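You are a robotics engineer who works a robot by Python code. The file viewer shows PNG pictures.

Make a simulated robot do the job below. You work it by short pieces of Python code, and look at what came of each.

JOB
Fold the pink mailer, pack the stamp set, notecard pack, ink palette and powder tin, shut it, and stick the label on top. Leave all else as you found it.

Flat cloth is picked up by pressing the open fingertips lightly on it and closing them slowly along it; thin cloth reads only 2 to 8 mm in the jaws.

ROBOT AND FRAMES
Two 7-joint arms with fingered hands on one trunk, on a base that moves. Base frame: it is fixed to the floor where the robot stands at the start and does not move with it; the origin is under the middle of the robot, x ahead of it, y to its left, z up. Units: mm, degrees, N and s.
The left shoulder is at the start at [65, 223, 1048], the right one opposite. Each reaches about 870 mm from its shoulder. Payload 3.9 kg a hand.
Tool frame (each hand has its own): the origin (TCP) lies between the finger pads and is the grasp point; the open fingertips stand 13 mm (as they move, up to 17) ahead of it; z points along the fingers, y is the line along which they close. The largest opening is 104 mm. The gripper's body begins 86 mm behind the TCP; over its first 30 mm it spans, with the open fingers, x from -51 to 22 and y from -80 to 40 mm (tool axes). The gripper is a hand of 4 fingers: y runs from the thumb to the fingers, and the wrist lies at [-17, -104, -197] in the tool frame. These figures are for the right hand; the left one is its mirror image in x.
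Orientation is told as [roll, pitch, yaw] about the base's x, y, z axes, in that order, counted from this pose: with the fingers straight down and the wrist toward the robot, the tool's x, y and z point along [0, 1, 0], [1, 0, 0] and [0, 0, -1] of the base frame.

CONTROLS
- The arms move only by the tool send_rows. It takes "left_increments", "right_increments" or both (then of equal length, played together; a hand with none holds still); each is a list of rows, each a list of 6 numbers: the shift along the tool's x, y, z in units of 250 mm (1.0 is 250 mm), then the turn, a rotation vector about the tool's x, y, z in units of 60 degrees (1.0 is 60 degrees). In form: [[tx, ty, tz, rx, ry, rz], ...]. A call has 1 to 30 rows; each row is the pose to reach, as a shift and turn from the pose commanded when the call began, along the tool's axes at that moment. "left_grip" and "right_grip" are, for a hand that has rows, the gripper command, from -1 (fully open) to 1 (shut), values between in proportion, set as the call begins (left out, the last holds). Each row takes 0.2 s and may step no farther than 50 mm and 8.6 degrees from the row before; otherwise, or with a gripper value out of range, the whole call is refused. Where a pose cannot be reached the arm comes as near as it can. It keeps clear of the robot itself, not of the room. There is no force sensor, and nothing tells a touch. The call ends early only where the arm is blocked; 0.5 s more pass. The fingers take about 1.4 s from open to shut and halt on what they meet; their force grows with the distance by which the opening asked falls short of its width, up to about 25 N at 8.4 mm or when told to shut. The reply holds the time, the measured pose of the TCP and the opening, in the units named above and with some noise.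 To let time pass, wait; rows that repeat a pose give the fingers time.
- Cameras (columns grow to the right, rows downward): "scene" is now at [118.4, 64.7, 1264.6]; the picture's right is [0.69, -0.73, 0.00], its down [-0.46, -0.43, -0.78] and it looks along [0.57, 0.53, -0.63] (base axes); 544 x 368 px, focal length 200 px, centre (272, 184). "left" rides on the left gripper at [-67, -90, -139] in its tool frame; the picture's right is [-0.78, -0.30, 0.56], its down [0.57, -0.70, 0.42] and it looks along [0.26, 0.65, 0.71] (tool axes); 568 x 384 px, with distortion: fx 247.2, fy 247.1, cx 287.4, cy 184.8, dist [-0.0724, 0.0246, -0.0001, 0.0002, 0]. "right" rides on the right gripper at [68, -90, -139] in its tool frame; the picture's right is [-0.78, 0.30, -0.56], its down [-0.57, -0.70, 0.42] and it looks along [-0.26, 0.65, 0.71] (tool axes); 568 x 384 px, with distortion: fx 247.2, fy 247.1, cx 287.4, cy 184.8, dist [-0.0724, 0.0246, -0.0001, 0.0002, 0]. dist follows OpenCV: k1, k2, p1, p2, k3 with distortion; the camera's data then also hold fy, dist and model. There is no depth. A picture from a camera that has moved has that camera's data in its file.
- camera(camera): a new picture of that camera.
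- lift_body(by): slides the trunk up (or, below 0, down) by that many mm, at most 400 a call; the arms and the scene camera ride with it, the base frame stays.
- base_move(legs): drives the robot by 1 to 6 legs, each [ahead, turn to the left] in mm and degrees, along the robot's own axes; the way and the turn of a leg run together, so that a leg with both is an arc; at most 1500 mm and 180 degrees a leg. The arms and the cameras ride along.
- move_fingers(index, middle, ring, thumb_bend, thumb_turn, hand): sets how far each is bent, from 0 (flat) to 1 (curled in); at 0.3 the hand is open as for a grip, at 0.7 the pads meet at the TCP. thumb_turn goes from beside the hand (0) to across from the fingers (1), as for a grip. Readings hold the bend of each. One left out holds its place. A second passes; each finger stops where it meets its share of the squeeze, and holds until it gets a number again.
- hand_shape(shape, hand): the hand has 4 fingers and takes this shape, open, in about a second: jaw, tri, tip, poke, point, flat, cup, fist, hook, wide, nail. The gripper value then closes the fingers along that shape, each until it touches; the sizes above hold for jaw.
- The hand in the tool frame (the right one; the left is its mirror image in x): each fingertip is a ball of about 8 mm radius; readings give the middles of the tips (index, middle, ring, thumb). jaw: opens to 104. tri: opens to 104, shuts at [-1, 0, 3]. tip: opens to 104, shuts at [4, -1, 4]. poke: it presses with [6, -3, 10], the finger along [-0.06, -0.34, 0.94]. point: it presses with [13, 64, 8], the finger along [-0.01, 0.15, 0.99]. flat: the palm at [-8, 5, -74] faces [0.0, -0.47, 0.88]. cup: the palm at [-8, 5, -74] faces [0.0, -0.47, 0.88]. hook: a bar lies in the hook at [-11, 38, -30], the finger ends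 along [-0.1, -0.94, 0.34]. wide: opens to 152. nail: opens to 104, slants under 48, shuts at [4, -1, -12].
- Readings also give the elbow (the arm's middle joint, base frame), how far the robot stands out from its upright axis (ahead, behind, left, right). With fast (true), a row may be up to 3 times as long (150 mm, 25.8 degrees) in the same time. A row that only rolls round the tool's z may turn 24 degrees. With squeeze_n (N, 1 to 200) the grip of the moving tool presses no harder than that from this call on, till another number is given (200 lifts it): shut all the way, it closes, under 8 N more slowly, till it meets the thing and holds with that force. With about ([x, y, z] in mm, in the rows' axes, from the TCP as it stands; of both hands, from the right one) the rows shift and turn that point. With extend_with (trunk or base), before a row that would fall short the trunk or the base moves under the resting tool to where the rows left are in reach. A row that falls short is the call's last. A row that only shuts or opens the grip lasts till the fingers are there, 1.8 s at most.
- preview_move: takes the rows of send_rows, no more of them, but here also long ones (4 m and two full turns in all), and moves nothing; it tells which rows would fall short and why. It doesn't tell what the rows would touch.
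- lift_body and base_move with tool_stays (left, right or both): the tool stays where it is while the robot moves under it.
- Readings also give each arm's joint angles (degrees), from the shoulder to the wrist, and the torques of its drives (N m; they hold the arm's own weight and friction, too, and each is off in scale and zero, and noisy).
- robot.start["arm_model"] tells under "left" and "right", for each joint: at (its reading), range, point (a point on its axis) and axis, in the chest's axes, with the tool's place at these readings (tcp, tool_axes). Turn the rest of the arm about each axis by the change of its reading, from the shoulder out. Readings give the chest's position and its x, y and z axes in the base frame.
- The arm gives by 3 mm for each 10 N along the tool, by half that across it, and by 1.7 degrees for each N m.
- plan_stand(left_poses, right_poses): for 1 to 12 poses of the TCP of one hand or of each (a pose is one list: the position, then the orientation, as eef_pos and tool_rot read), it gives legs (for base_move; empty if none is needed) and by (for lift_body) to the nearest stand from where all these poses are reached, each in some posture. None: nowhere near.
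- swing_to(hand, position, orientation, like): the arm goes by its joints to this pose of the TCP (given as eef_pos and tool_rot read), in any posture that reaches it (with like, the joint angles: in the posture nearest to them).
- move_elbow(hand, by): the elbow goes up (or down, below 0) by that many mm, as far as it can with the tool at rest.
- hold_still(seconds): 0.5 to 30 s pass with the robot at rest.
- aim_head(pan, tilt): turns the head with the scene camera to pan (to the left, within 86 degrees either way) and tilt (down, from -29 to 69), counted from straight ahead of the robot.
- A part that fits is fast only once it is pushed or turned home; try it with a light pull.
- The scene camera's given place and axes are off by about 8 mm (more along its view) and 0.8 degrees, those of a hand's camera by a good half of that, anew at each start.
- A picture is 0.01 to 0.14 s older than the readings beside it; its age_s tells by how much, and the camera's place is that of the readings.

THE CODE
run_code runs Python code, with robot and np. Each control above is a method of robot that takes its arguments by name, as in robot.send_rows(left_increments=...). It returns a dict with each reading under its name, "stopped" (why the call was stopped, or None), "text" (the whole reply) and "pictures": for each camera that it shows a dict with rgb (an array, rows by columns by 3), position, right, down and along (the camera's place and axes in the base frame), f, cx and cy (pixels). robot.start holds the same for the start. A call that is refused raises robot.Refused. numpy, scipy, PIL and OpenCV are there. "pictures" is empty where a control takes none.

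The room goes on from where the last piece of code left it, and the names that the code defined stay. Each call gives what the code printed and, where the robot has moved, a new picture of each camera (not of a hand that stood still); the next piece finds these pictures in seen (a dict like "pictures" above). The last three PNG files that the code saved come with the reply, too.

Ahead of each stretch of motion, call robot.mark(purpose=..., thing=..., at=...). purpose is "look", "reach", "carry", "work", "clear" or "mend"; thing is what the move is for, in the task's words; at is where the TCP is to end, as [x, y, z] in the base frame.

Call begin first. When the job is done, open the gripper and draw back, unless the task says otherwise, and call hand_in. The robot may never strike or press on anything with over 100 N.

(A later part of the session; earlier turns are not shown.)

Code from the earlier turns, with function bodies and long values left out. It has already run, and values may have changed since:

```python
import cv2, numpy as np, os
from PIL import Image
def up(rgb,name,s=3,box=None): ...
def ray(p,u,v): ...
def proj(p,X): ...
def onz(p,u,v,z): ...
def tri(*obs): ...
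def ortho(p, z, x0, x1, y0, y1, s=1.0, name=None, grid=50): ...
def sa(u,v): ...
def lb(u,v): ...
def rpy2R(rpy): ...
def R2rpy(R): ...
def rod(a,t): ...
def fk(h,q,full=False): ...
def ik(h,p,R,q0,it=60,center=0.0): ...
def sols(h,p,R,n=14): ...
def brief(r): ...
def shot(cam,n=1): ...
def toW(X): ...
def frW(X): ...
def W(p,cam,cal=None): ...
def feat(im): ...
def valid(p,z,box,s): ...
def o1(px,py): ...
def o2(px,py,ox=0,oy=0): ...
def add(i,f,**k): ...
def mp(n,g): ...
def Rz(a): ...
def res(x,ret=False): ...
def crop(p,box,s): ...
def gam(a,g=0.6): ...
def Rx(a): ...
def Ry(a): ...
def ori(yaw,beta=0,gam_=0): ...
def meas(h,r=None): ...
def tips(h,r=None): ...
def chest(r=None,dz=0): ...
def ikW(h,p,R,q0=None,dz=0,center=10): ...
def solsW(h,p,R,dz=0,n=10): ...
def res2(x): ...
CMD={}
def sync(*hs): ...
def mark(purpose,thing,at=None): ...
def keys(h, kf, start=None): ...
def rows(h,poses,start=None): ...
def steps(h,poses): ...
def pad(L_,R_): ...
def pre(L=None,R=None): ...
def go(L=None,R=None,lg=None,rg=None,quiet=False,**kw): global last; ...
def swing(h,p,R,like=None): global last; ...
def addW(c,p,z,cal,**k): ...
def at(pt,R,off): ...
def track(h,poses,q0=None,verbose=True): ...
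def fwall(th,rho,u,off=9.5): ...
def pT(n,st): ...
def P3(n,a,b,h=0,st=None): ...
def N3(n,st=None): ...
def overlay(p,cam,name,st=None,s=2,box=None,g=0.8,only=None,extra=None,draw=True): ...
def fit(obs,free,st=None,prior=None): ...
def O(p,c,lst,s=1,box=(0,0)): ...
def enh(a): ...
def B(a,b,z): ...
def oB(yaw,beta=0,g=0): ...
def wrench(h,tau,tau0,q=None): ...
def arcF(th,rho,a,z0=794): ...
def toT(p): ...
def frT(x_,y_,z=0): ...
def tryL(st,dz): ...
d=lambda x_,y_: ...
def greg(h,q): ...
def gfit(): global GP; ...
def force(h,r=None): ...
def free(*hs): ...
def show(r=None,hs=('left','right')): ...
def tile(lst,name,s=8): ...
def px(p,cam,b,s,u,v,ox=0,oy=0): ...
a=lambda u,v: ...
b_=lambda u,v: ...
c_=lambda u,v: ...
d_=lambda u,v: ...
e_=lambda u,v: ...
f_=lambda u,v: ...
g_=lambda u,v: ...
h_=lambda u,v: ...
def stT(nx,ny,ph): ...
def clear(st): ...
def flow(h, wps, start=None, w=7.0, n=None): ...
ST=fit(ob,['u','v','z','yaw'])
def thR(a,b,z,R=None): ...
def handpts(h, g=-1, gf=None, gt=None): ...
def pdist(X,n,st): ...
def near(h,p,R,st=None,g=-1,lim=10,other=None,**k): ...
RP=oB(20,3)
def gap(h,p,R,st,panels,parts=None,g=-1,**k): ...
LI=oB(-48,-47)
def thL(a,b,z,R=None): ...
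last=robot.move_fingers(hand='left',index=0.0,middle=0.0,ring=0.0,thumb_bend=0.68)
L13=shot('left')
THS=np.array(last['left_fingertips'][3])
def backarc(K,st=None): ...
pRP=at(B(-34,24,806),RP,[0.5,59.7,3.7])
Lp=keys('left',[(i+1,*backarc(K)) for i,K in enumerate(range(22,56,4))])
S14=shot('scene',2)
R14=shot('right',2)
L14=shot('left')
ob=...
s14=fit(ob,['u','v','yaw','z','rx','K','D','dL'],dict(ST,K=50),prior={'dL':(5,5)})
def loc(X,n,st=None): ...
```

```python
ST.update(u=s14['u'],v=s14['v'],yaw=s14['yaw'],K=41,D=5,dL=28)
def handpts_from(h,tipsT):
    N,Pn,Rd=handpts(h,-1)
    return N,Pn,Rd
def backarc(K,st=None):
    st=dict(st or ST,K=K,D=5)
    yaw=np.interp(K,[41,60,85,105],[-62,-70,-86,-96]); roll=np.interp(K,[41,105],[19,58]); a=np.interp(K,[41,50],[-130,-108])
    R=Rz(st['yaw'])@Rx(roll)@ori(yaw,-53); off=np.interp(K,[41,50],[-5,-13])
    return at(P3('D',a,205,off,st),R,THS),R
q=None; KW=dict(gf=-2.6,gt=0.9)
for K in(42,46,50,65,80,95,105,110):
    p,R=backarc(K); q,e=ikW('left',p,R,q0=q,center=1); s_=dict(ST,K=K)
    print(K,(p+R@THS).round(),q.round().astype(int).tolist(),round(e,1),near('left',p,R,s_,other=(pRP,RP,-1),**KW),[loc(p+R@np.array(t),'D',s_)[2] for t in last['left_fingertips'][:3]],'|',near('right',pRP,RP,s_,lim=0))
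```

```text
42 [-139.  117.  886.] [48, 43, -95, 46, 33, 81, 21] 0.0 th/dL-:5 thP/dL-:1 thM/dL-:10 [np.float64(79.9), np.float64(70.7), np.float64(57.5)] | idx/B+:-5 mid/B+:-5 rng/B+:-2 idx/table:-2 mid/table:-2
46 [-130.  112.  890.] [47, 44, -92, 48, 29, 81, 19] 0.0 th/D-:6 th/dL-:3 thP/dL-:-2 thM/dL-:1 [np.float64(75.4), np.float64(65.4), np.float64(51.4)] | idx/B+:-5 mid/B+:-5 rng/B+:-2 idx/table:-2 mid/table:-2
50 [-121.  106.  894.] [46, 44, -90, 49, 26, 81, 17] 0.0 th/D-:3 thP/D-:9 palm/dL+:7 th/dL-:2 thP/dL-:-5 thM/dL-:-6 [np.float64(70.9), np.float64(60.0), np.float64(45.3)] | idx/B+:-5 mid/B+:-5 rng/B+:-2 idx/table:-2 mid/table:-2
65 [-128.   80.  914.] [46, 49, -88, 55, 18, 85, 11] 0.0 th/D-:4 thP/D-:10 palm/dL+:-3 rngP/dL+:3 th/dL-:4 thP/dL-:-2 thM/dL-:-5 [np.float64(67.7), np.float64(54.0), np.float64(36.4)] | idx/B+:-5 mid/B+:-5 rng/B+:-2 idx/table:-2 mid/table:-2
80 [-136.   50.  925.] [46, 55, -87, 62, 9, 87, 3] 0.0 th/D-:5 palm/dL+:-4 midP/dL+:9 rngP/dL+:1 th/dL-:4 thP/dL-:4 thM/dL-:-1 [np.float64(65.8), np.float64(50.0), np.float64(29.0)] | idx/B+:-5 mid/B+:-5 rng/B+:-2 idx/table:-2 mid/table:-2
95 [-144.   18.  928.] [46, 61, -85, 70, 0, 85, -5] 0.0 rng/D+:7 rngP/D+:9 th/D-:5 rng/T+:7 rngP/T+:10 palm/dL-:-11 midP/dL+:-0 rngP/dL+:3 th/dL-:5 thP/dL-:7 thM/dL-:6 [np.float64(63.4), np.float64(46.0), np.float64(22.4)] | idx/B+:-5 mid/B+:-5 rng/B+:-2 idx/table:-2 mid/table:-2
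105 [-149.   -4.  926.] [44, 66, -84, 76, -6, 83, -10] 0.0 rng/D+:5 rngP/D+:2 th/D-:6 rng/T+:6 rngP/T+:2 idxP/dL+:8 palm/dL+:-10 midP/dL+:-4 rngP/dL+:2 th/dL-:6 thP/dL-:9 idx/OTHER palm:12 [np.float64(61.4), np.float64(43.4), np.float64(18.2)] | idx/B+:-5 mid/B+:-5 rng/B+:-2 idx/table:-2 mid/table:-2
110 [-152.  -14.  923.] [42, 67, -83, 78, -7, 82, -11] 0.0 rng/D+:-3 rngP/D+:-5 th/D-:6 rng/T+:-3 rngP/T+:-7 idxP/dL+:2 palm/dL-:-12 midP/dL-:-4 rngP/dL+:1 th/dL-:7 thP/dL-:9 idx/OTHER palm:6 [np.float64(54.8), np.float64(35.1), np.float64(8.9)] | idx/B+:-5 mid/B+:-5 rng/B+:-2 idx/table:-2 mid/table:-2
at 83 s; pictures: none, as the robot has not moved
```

```python
RP2=oB(60,3); pRP2=at(B(-25,12,805.5),RP2,[0.5,59.7,3.7])
def backarc(K,st=None):
    st=dict(st or ST,K=K,D=5)
    yaw=np.interp(K,[41,60,85,105],[-62,-70,-84,-92]); roll=np.interp(K,[41,50,105],[20,33,88]); a=np.interp(K,[41,50],[-130,-108])
    R=Rz(st['yaw'])@Rx(roll)@ori(yaw,-54); off=np.interp(K,[41,50],[-5,-12])
    return at(P3('D',a,203,off,st),R,THS),R
q=None
for K in(42,46,50,65,80,95,105,110):
    p,R=backarc(K); q,e=ikW('left',p,R,q0=q,center=1); s_=dict(ST,K=K)
    print(K,(p+R@THS).round(),q.round().astype(int).tolist(),round(e,1),near('left',p,R,s_,other=(pRP2,RP2,-1),**KW),'|',near('right',pRP2,RP2,dict(s_,F=105),lim=10))
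```

```text
42 [-139.  116.  885.] [47, 41, -95, 43, 33, 84, 19] 0.0 th/dL-:5 thP/dL-:1 | idx/B+:-5 mid/B+:-5 rng/B+:-2 th/B+:3 th/F+:9 thP/F+:-1 thM/F+:-2 idx/table:-2 mid/table:-2 rng/table:1 th/table:6
46 [-131.  110.  889.] [46, 41, -92, 43, 29, 86, 15] 0.0 th/D-:5 th/dL-:4 thP/dL-:-1 thM/dL-:4 | idx/B+:-5 mid/B+:-5 rng/B+:-2 th/B+:3 th/F+:9 thP/F+:-1 thM/F+:-2 idx/table:-2 mid/table:-2 rng/table:1 th/table:6
50 [-122.  104.  893.] [45, 40, -89, 43, 26, 88, 10] 0.0 th/D-:2 thP/D-:9 th/dL-:2 thP/dL-:-3 thM/dL-:-3 | idx/B+:-5 mid/B+:-5 rng/B+:-2 th/B+:3 th/F+:9 thP/F+:-1 thM/F+:-2 idx/table:-2 mid/table:-2 rng/table:1 th/table:6
65 [-129.   78.  912.] [44, 45, -86, 49, 17, 92, -3] 0.0 th/D-:2 thP/D-:10 th/dL-:2 thP/dL-:-0 thM/dL-:-1 | idx/B+:-5 mid/B+:-5 rng/B+:-2 th/B+:3 th/F+:9 thP/F+:-1 thM/F+:-2 idx/table:-2 mid/table:-2 rng/table:1 th/table:6
80 [-136.   48.  923.] [43, 53, -84, 58, 7, 92, -17] 0.0 th/D-:2 palm/dL+:8 th/dL-:2 thP/dL-:3 thM/dL-:0 | idx/B+:-5 mid/B+:-5 rng/B+:-2 th/B+:3 th/F+:9 thP/F+:-1 thM/F+:-2 idx/table:-2 mid/table:-2 rng/table:1 th/table:6
95 [-144.   17.  926.] [40, 60, -81, 69, -2, 88, -32] 0.0 th/D-:2 palm/dL+:3 th/dL-:2 thP/dL-:4 thM/dL-:2 idx/OTHER palm:33 | idx/B+:-5 mid/B+:-5 rng/B+:-2 th/B+:3 th/F+:9 thP/F+:-1 thM/F+:-2 idx/table:-2 mid/table:-2 rng/table:1 th/table:6
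105 [-149.   -4.  924.] [37, 65, -79, 75, -7, 84, -42] 0.0 th/D-:2 palm/dL+:1 th/dL-:2 thP/dL-:4 thM/dL-:1 idx/OTHER palm:28 | idx/B+:-5 mid/B+:-5 rng/B+:-2 th/B+:3 th/F+:9 thP/F+:-1 thM/F+:-2 rngP/K+:8 palm/D+:4 rngP/D+:2 wrist/D+:10 wrist/T+:9 idx/table:-2 mid/table:-2 rng/table:1 th/table:6
110 [-152.  -14.  921.] [35, 66, -78, 77, -7, 83, -43] 0.0 th/D-:2 palm/dL+:-5 th/dL-:2 thP/dL-:5 thM/dL-:2 idx/OTHER palm:35 | idx/B+:-5 mid/B+:-5 rng/B+:-2 th/B+:3 th/F+:9 thP/F+:-1 thM/F+:-2 rng/K+:6 rngP/K+:2 palm/D+:-5 rngP/D+:-6 wrist/D+:-10 wrist/T+:-12 wrist/dR+:-8 idx/table:-2 mid/table:-2 rng/table:1 th/table:6
at 83 s; pictures: none, as the robot has not moved
```

```python
RP2=oB(48,3); pRP2=at(B(-25,10,805.5),RP2,[0.5,59.7,3.7])
Ks=[42,45,48,52,57,62,67,72,77,82,87,92,96,100,104,107,108]
Lp=keys('left',[(i+2,*backarc(K)) for i,K in enumerate(Ks)]); Rp=keys('right',[(6,pRP2,RP2)])
print(near('right',pRP2,RP2,dict(ST,K=110),lim=10),near('left',*Lp[-1],dict(ST,K=108),other=(pRP2,RP2,-1),**KW)); pre(Lp,Rp)
mark('work','pink mailer (raise the back wall)',Lp[-1][0])
go(Lp,Rp)
S15=shot('scene',2); R15=shot('right',2); L15=shot('left')
overlay(S15,'scene','a.png',dict(ST,K=108),s=5,box=(150,100,400,300)); overlay(R15,'right','b.png',dict(ST,K=108)); overlay(L15,'left','c.png',dict(ST,K=108));
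```

```text
idx/B+:-5 mid/B+:-5 rng/B+:-2 th/B+:3 th/F+:7 rngP/K+:10 palm/D+:4 rngP/D+:2 idx/table:-2 mid/table:-2 rng/table:1 th/D-:2 palm/dL+:-3 th/dL-:2 thP/dL-:5 thM/dL-:2 idx/OTHER palm:24
steps {'left': (np.float64(13.9), np.float64(5.7)), 'right': (np.float64(6.4), np.float64(4.6))} 18
every row is in reach
left fingertips at the last pose, as now bent (base frame): [[646.0, 273.0, 914.0], [659.0, 271.0, 942.0], [650.0, 275.0, 970.0], [590.0, 364.0, 922.0]]
right fingertips at the last pose, as now bent (base frame): [[672.0, 337.0, 806.0], [684.0, 357.0, 805.0], [695.0, 378.0, 809.0], [779.0, 285.0, 814.0]]
t 86.8 stopped: None
  left [-150.1  -21.9  928. ] err [-1.8  0.6 -1.2] [ 0.1 -0.1 -0.2] w 90.1 q [46, 67, -94, 78, 2, 83, -49] F [ 1.6 -2.5 -1.4]
  right [ -46.7 -114.1  817.3] err [-1.   0.5  5. ] [ 1.1  0.6 -0.1] w 103.6 q [8, 21, -64, 113, -5, -68, 38] F [  0.1  -2.2 -10.2]
at 87 s; pictures: scene, right, left, a.png, b.png, c.png
```

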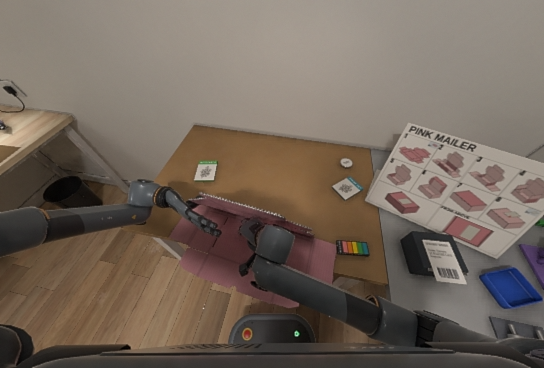

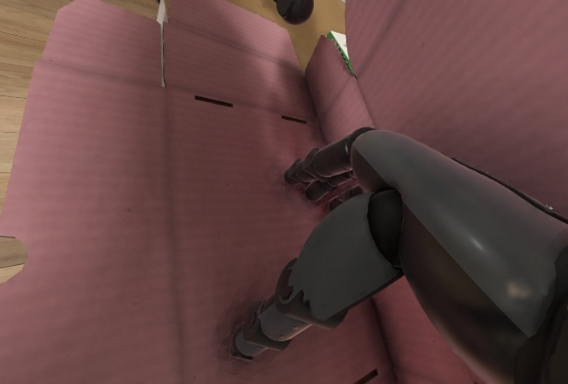

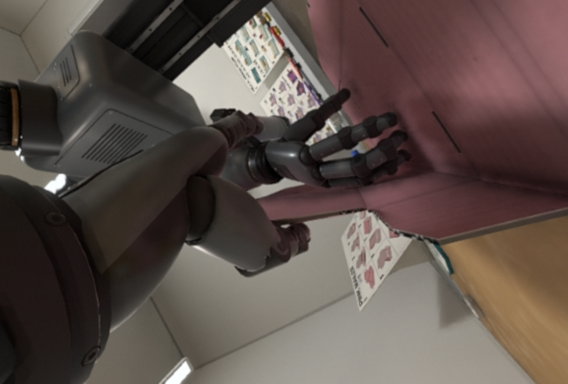

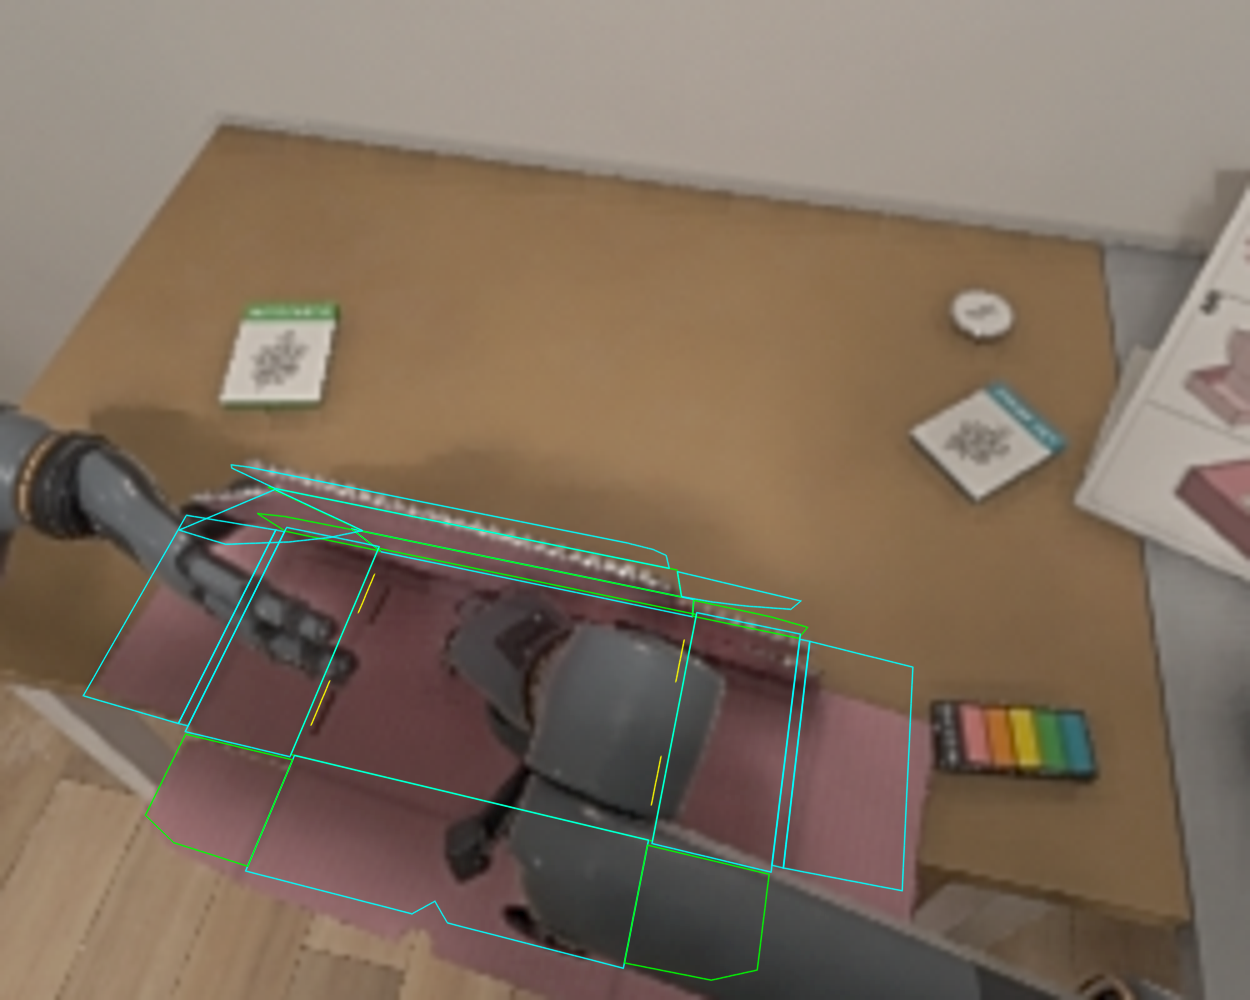

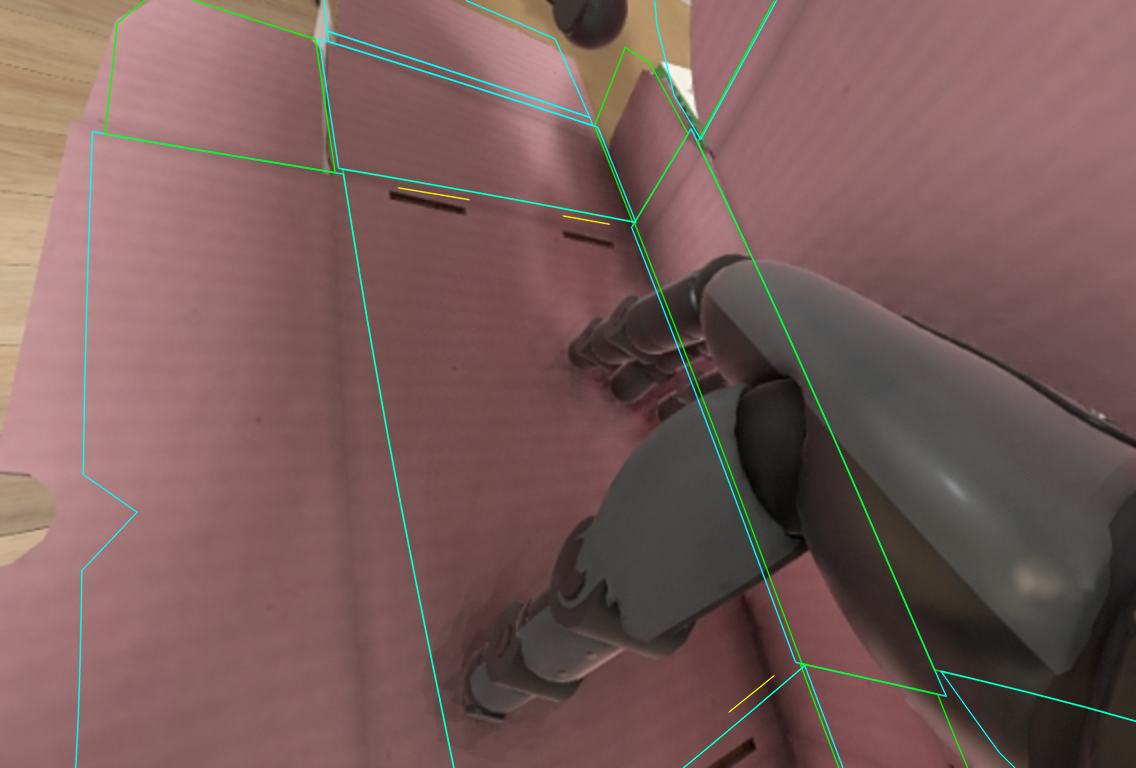

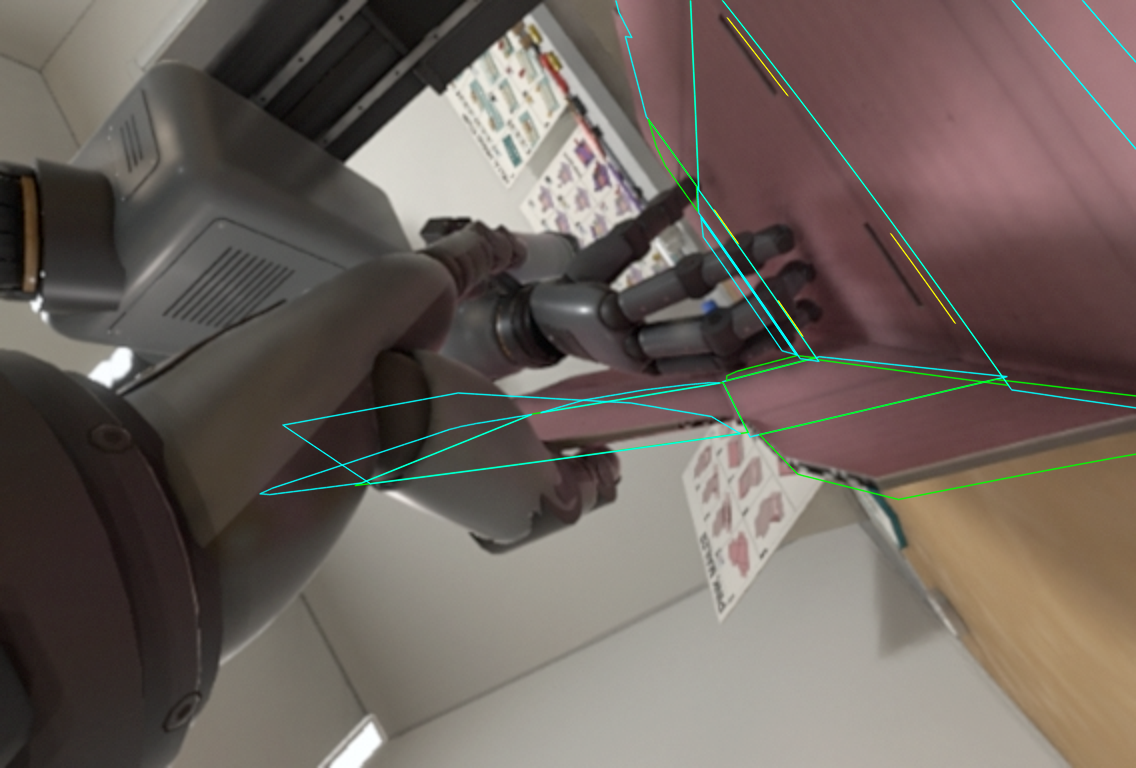

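```python
ob=O(R15,'right',[('B',(-115,58),(613,245)),('B',(-115,26),(563,234)),('B',(-115,-26),(465,211)),('B',(-115,-58),(390,195)),('B',(-119,-80.5),(329,173)),('B',(115,58),(755,745)),('F',(-11,-151.3),(-4,472)),('F',(-117.5,-151.3),(70,120)),('eKL',(-193,135),(643,70)),('D',(-109.5,152),(714,157))],2)
ob+=O(L15,'left',[('B',(-115,-58),(721,15)),('B',(-115,-26),(775,93)),('B',(-115,26),(867,224)),('B',(-115,58),(920,304)),('eKL',(-193,135),(876,482)),('D',(-109.5,152),(733,418))],2)
ob+=O(S15,'scene',[('T',(0,373.5),(470,524)),('dL',(-174,278),(192,497))],5,(150,100))
s15=fit(ob,['u','v','yaw','z','rx','K','D','dL'],dict(ST,K=105),prior={'dL':(20,10)})
print(toT([s15['u'],s15['v'],0]),loc(tips('left')[3],'D',s15),[loc(t,'B',s15) for t in tips('right')])
overlay(L15,'left','a.png',s15); overlay(S15,'scene','b.png',s15,s=5,box=(150,150,400,320));
```

```text
{'u': (-51.6, 0.3), 'v': (-98.5, 0.3), 'yaw': (-19.1, 0.2), 'z': (802.9, 0.3), 'rx': (0.0, 0.2), 'K': (106.0, 0.6), 'D': (5.9, 1.0), 'dL': (14.1, 2.8)} res [-1.3, 0.5, -1.2, 0.3, -1.5, 0.6, -1.3, 0.5, -1.2, 0.9, -1.5, -0.9, -0.1, -0.3, 0.5, 0.3, -1.9, -0.4, -3.9, 3.9, -1.8, 0.4, -0.4, 0.9, -0.3, 1.8, 0.8, 3.2, -1.7, 3.2, 1.2, -0.4, -5.5, -0.6, 0.8, 0.2, -0.6]
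[-61.8   41.72   0.  ] [-122.4  203.1   -6.6] [array([-44.5,  12.8,   9.9]), array([-30.2,  31.1,   9.3]), array([-17.2,  50.9,  12.5]), array([ 57.3, -49.8,  15.2])]
at 87 s; pictures: a.png, b.png
```

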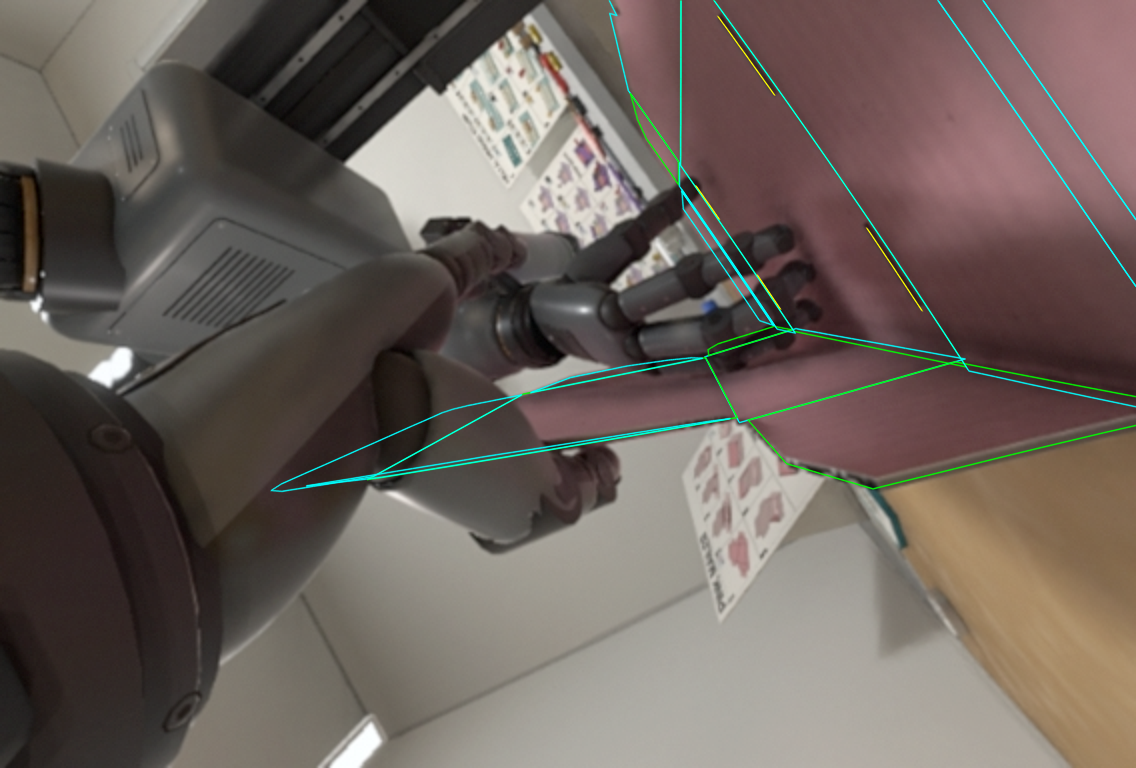

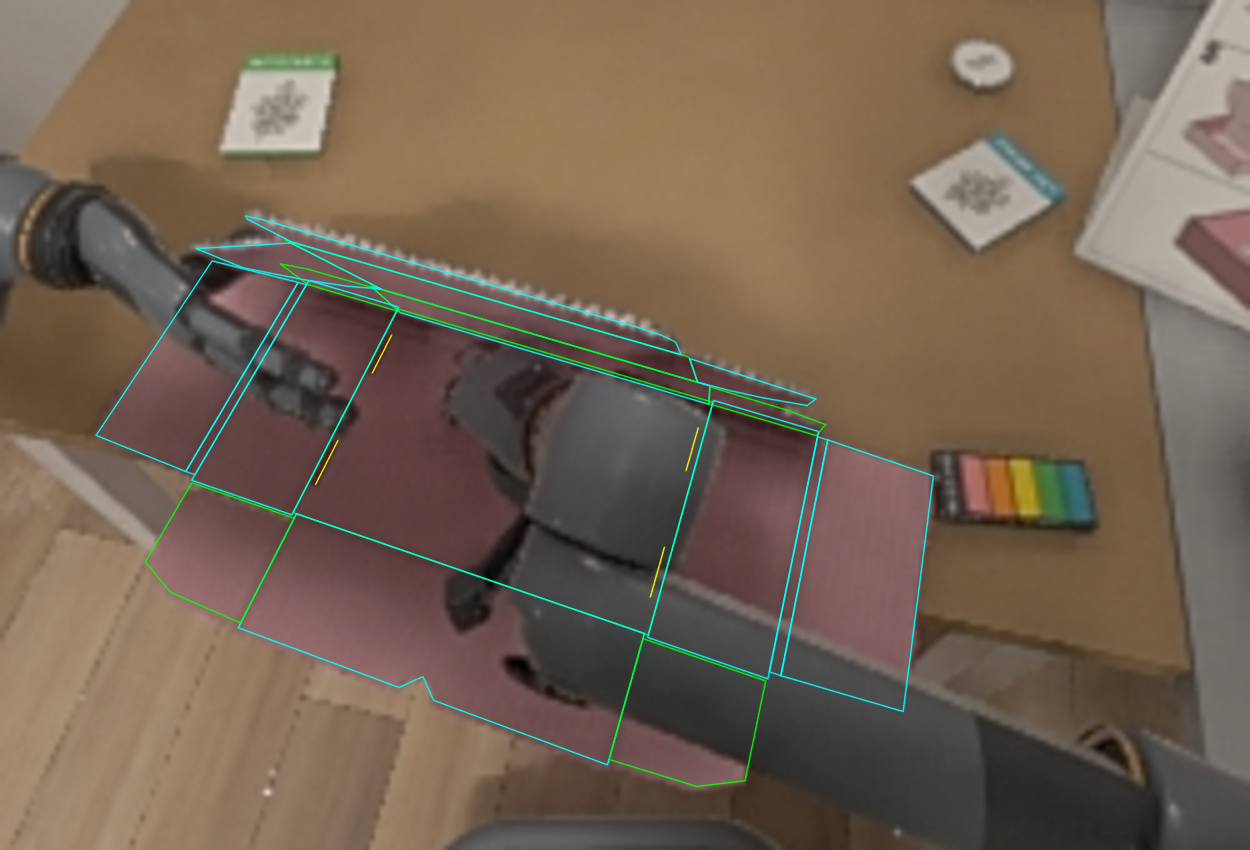

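```python
ST.update(s15); ST.update(z=803,rx=0)
LE=Rz(ST['yaw'])@Rx(15)@ori(-85,-48)
R_=CMD['left'][1]
Lp=flow('left',[(at(B(-140,78,928),R_,THS),R_,12),(at(B(-235,105,905),Rz(ST['yaw'])@Rx(55)@ori(-88,-52),THS),Rz(ST['yaw'])@Rx(55)@ori(-88,-52),20),(at(B(-240,112,870),LE,THS),LE,14)])
for p,R in Lp[::2]: print(near('left',p,R,dict(ST,K=90,D=0),**KW))
pre(Lp)
mark('reach','pink mailer (rear left ear)',Lp[-1][0])
go(Lp)
S16=shot('scene',2); R16=shot('right',2); L16=shot('left',2)
overlay(S16,'scene','a.png',dict(ST,K=90,D=0),s=5,box=(150,130,400,320)); overlay(R16,'right','b.png',dict(ST,K=90,D=0)); overlay(L16,'left','c.png',dict(ST,K=90,D=0));
```

```text
th/dL+:3 thP/dL+:2
th/dL-:-5 thP/dL-:-8


rng/dL+:-4
idx/dL+:7 mid/dL-:-6
idx/dL-:-6

steps {'left': (np.float64(22.6), np.float64(6.8))} 15
left hand would fall short: row 8, 9, 10, 11, 12, 13, 14, 15 (row 8: joint 6 at its end (1 is at the shoulder); short by 7.0 mm and 2.0 degrees; the last pose is in reach with the trunk moved by -100.0 mm; with extend_with the robot looks for a place from which the rows are in reach)
left fingertips at the last pose, as now bent (base frame): [[520.0, 392.0, 963.0], [527.0, 420.0, 976.0], [513.0, 446.0, 979.0], [468.0, 417.0, 876.0]]
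t 88.9 stopped: None
  left [-225.4   60.2  924.2] err [  9.3 -28.1  41.6] [ 45.  -15.6  -5.1] w 87.9 q [56, 43, -123, 27, 29, 116, -23] F [ 1.  -1.7 -1. ]
at 89 s; pictures: scene, left, a.png, b.png, c.png
```

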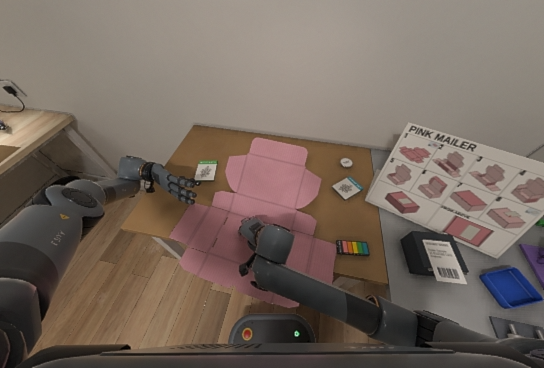

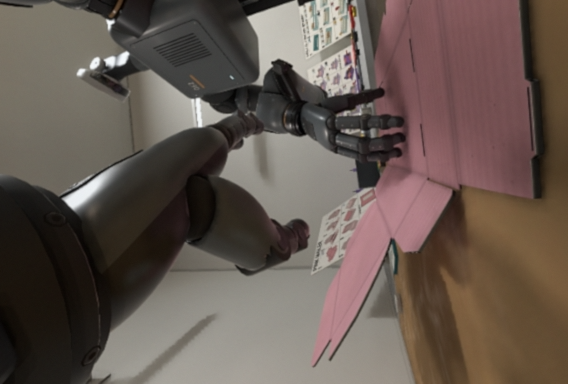

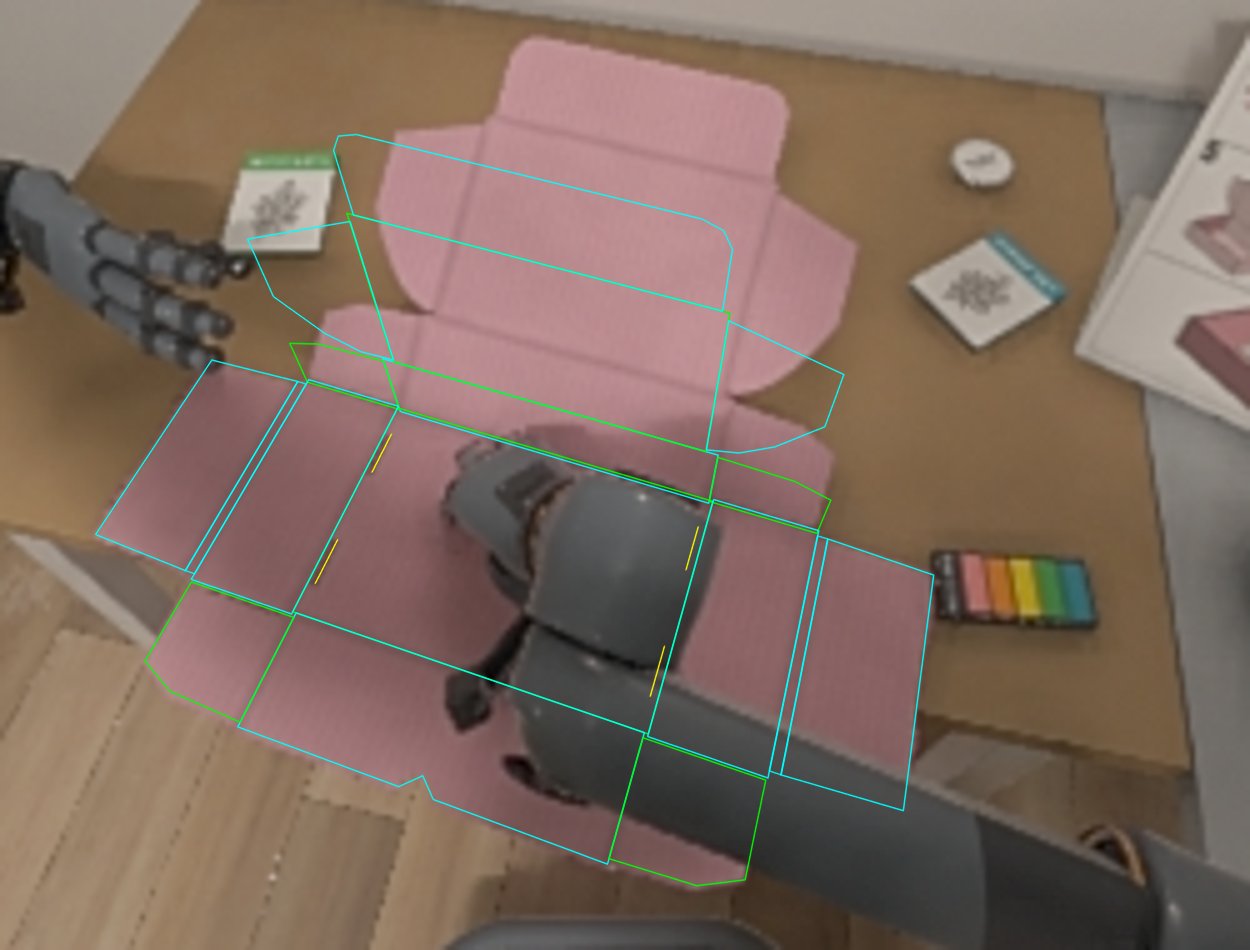

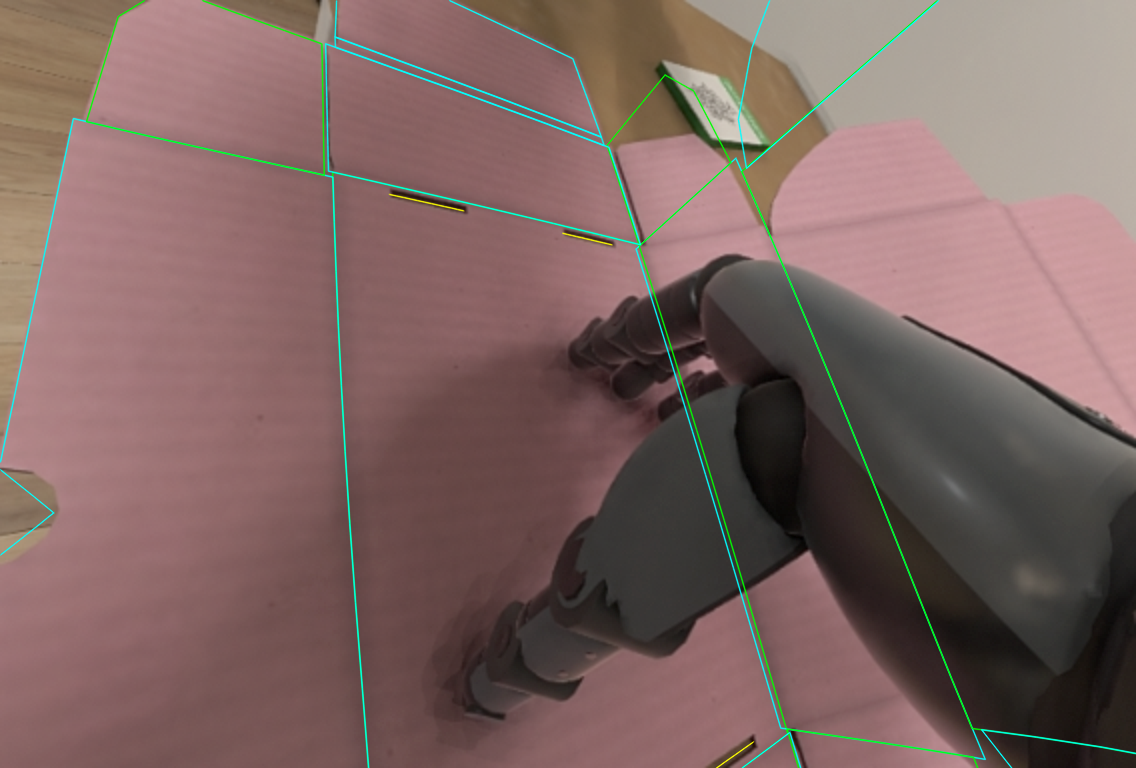

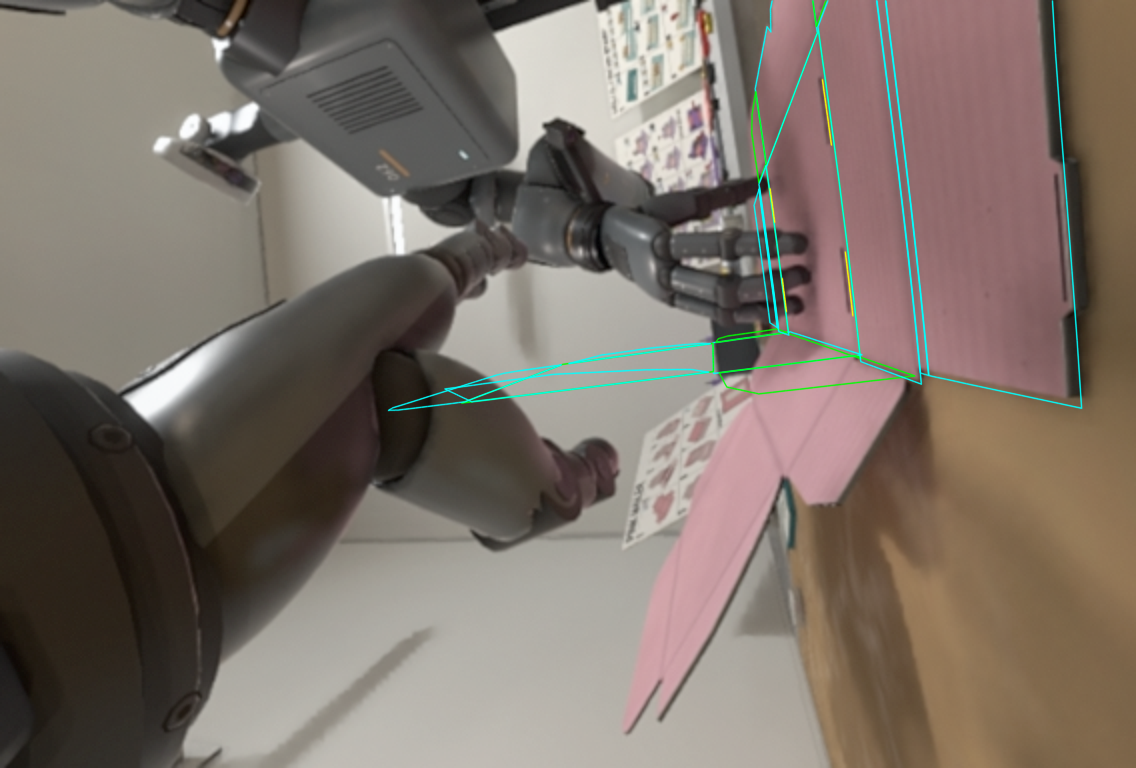

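```python
print(last['text'][:330]); sync('left')
ob=O(L16,'left',[('eKL',(-193,135),(838,502)),('eKL',(-168,146),(810,504)),('D',(-109.5,152),(785,478)),('dL',(-174,278),(660,718)),('T',(-100,369),(626,733)),('B',(-115,26),(843,250)),('B',(-115,58),(851,316)),('B',(-115,-26),(829,144))],2)
ob+=O(R16,'right',[('B',(-115,58),(613,243)),('B',(-115,26),(563,232)),('B',(-115,-26),(465,209)),('B',(-115,-58),(390,193)),('eKL',(-193,135),(692,135)),('D',(-109.5,152),(771,233)),('dL',(-174,278),(918,119)),('B',(115,58),(755,742))],2)
ob+=O(S16,'scene',[('dR',(174,278),(857,243)),('dL',(-174,278),(396,131)),('T',(0,373.5),(660,62)),('D',(-107,304),(491,121)),('D',(107,304),(777,187))],5,(150,130))
s16=fit(ob,['u','v','yaw','K','D','dL','dR','T'],dict(ST,K=40,D=0),prior={'dR':(2,3),'T':(0,2)})
ST.update(s16)
last=robot.hold_still(seconds=5); L17=shot('left',2)
Image.fromarray(np.hstack([gam(crop(p,(290,170,480,384),3.5)) for p in(L16,L17)])).save('a.png')
```

```text
t: 88.9
left_eef_pos: [491.9, 401.3, 924.2]
left_tool_rot: [72.7, -21.8, -42.1]
left_gripper_width: 87.9
left_shape: fingers
left_bend: [0.0, 0.0, 0.0, 0.78, 0.98]
left_fingertips: [[-17.0, 95.0, -24.8], [11.1, 105.5, -19.3], [38.6, 96.2, -24.1], [-7.2, -4.2, -0.3]]
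left_joint angles: [55.9, 42.7, -122.9, 27.1, 28.6, 115.6, -23.
{'u': (-51.5, 0.6), 'v': (-99.1, 0.5), 'yaw': (-19.3, 0.2), 'K': (34.3, 0.5), 'D': (-1.7, 1.0), 'dL': (8.5, 1.7), 'dR': (2.2, 3.0), 'T': (0.3, 2.0)} res [-0.6, 3.1, -0.3, 1.2, -0.7, -2.1, -1.3, 3.1, -0.8, 3.2, 0.8, 0.5, 0.6, -0.4, 0.9, 0.3, -0.7, 1.0, -0.6, 0.7, -1.0, 0.9, -0.8, 0.5, 0.4, -0.5, -2.8, 2.3, -0.4, -0.5, -1.4, 0.9, 1.0, 0.6, 0.8, 0.1, -0.7, 0.1, 0.8, 0.0, -0.1, 0.2, 0.1, 0.2]
at 94 s; pictures: scene, a.png
```

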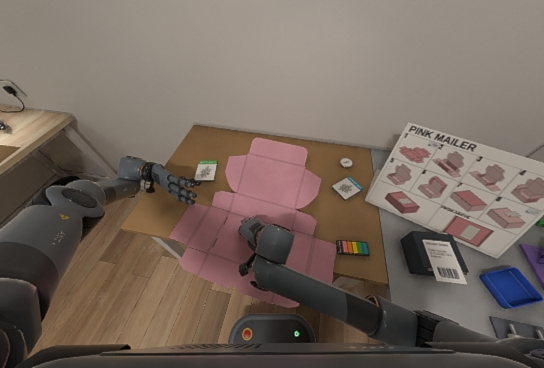

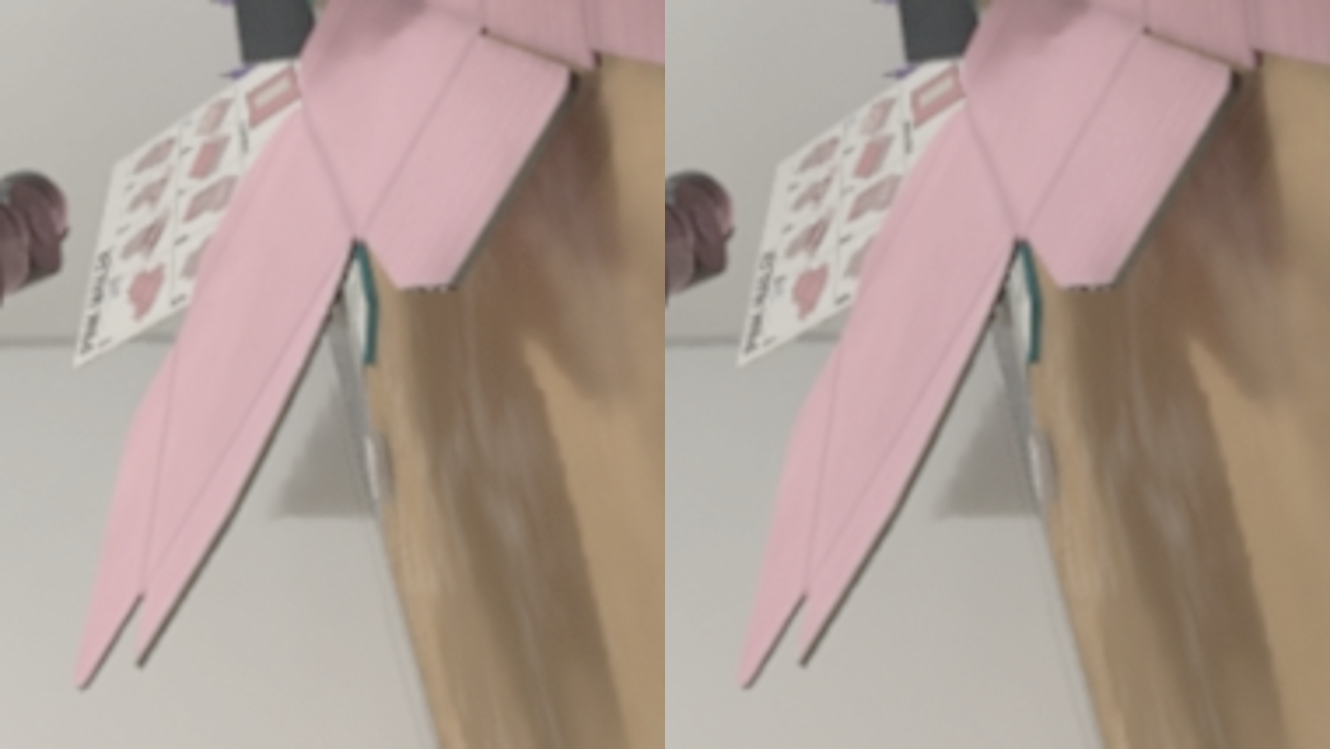

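```python
def ok(L=None,R=None):
    r=pre(L,R); return r['text'].startswith('every row')
MID=np.array([0.5,59.7,3.7]); THS=np.array([-7,-12.5,2.6]); KW=dict(gf=-2.6,gt=0.9)
RP3=oB(88,3,); pRP3=lambda z: at(B(12,14,z),RP3,MID)
LFo=oB(-20,-47)
def farc(F,rho=58,a=-72,off=-12.5): return at(P3('F',a,-79-rho,off,dict(ST,F=F)),LFo,THS)
print(last['left_fingertips'])
for F in(0,30,60,90,120,150,175): print(F,near('left',farc(F,off=np.interp(F,[0,40,130,175],[-19,-12,-12,-11])),LFo,dict(ST,F=F),other=(pRP3(812),RP3,-1),**KW),'|',near('right',pRP3(812),RP3,dict(ST,F=F)))
Rp=flow('right',[(CMD['right'][0]+[0,0,22],None,8),(pRP3(830),RP3,15),(pRP3(810),RP3,7),(pRP3(801),RP3,4)])
Lp=flow('left',[(at(B(-260,10,915),Rz(ST['yaw'])@Rx(25)@ori(-65,-50),THS),Rz(ST['yaw'])@Rx(25)@ori(-65,-50),25),(at(B(-150,-165,860),oB(-30,-47),THS),oB(-30,-47),32),(at(B(-78,-180,795),LFo,THS),LFo,24),(at(B(-72,-165,782),LFo,THS),LFo,10)])
track('left',Lp); print([near('left',p,R,**KW) for p,R in Lp]); ok(Lp,Rp)
```

```text
[[-17.0, 95.0, -24.8], [11.1, 105.5, -19.3], [38.6, 96.2, -24.1], [-7.2, -4.2, -0.3]]
0 th/F-:0 thP/F-:-1 | idx/B+:1 mid/B+:1 rng/B+:4 th/oR+:10 idx/table:4 mid/table:4 rng/table:7
30 th/F-:0 thP/F-:4 | idx/B+:1 mid/B+:1 rng/B+:4 th/oR+:10 idx/table:4 mid/table:4 rng/table:7
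60 th/F-:-2 | idx/B+:1 mid/B+:1 rng/B+:4 th/oR+:10 idx/table:4 mid/table:4 rng/table:7
90 th/F-:-3 | idx/B+:1 mid/B+:1 rng/B+:4 th/oR+:10 idx/table:4 mid/table:4 rng/table:7
120 th/F-:-2 | idx/B+:1 mid/B+:1 rng/B+:4 th/oR+:10 idx/table:4 mid/table:4 rng/table:7
150 th/F-:-0 | idx/B+:1 mid/B+:1 rng/B+:4 idx/F+:9 th/oR+:10 idx/table:4 mid/table:4 rng/table:7
175 th/B+:6 thP/B+:9 th/F-:1 thP/F-:5 th/table:9 | idx/B+:1 mid/B+:1 rng/B+:4 idx/F-:2 th/oR+:10 idx/table:4 mid/table:4 rng/table:7
0 [53, 47, -112, 31, 22, 113, -16] 3.4 [-370. -193. 1140.]
1 [51, 48, -108, 31, 22, 113, -10] 2.6 [-378. -201. 1137.]
3 [48, 55, -104, 40, 23, 109, 0] 0.0 [-406. -221. 1147.]
6 [43, 69, -100, 62, 25, 97, 12] 0.0 [-453. -264. 1180.]
9 [32, 88, -97, 95, 32, 77, 5] 0.0 [-494. -338. 1235.]
12 [18, 96, -99, 118, 45, 66, -11] 0.0 [-502. -383. 1264.]
15 [10, 91, -98, 123, 57, 63, -25] 0.0 [-502. -392. 1232.]
18 [4, 80, -95, 121, 64, 63, -37] 0.0 [-493. -401. 1179.]
21 [4, 77, -93, 118, 66, 61, -37] 0.0 [-488. -400. 1162.]
['', '', '', '', '', '', '', '', '', '', '', '', '', '', '', '', '', '', '', '', '', '']
steps {'left': (np.float64(37.3), np.float64(6.3)), 'right': (np.float64(19.5), np.float64(7.0))} 22
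every row is in reach
left fingertips at the last pose, as now bent (base frame): [[683.0, 208.0, 879.0], [659.0, 226.0, 883.0], [629.0, 224.0, 879.0], [661.0, 163.0, 789.0]]
right fingertips at the last pose, as now bent (base frame): [[728.0, 332.0, 801.0], [726.0, 355.0, 800.0], [725.0, 379.0, 804.0], [846.0, 351.0, 810.0]]
at 94 s; pictures: scene
```

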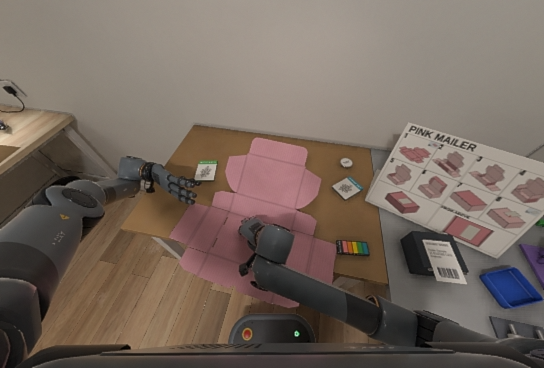

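```python
THS=np.array([-7,-7,0.5]); pRP3=lambda z: at(B(10,20,z),RP3,MID)
Rp=flow('right',[(CMD['right'][0]+[0,0,22],None,8),(pRP3(830),RP3,15),(pRP3(811),RP3,7),(pRP3(802),RP3,4)])
Lp=flow('left',[(at(B(-260,10,915),Rz(ST['yaw'])@Rx(25)@ori(-65,-50),THS),Rz(ST['yaw'])@Rx(25)@ori(-65,-50),25),(at(B(-150,-165,860),oB(-30,-47),THS),oB(-30,-47),32),(at(B(-78,-180,795),LFo,THS),LFo,24),(at(B(-72,-165,780),LFo,THS),LFo,10)])
mark('reach','pink mailer (front wall)',Lp[-1][0])
if ok(Lp,Rp): go(Lp,Rp)
print(last['left_fingertips'],tips('left')[3],tips('right'))
S18=shot('scene',2); R18=shot('right',2); L18=shot('left',2)
overlay(R18,'right','a.png'); overlay(L18,'left','b.png');
```

```text
steps {'left': (np.float64(38.0), np.float64(6.3)), 'right': (np.float64(19.7), np.float64(7.0))} 22
every row is in reach
left fingertips at the last pose, as now bent (base frame): [[682.0, 205.0, 871.0], [658.0, 223.0, 876.0], [629.0, 222.0, 872.0], [660.0, 160.0, 782.0]]
right fingertips at the last pose, as now bent (base frame): [[726.0, 338.0, 802.0], [724.0, 361.0, 801.0], [722.0, 385.0, 805.0], [844.0, 356.0, 811.0]]
t 94.7 stopped: None
  left [-235.3   59.9  924.6] err [-58.6 283.  139.1] [ 61.6  12.7 -62.1] w 87.9 q [54, 44, -117, 26, 26, 116, -19] F [ 0.5 -1.4 -0.3]
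  right [ -44.6 -115.7  821.6] err [-64.7 -11.1  12.8] [ -0.   0. -35.] w 103.6 q [8, 21, -64, 114, -4, -70, 37] F [-0.4 -1.1  0.7]
[[-17.0, 95.0, -24.8], [11.1, 105.5, -19.3], [38.6, 96.2, -24.1], [-7.2, -4.2, -0.3]] [-238.05   59.61  916.74] [[ -87.28  -73.54  815.82]
 [ -67.39  -60.83  814.54]
 [ -49.    -46.41  818.25]
 [ -11.75 -165.89  823.74]]
at 95 s; pictures: scene, right, left, a.png, b.png
```

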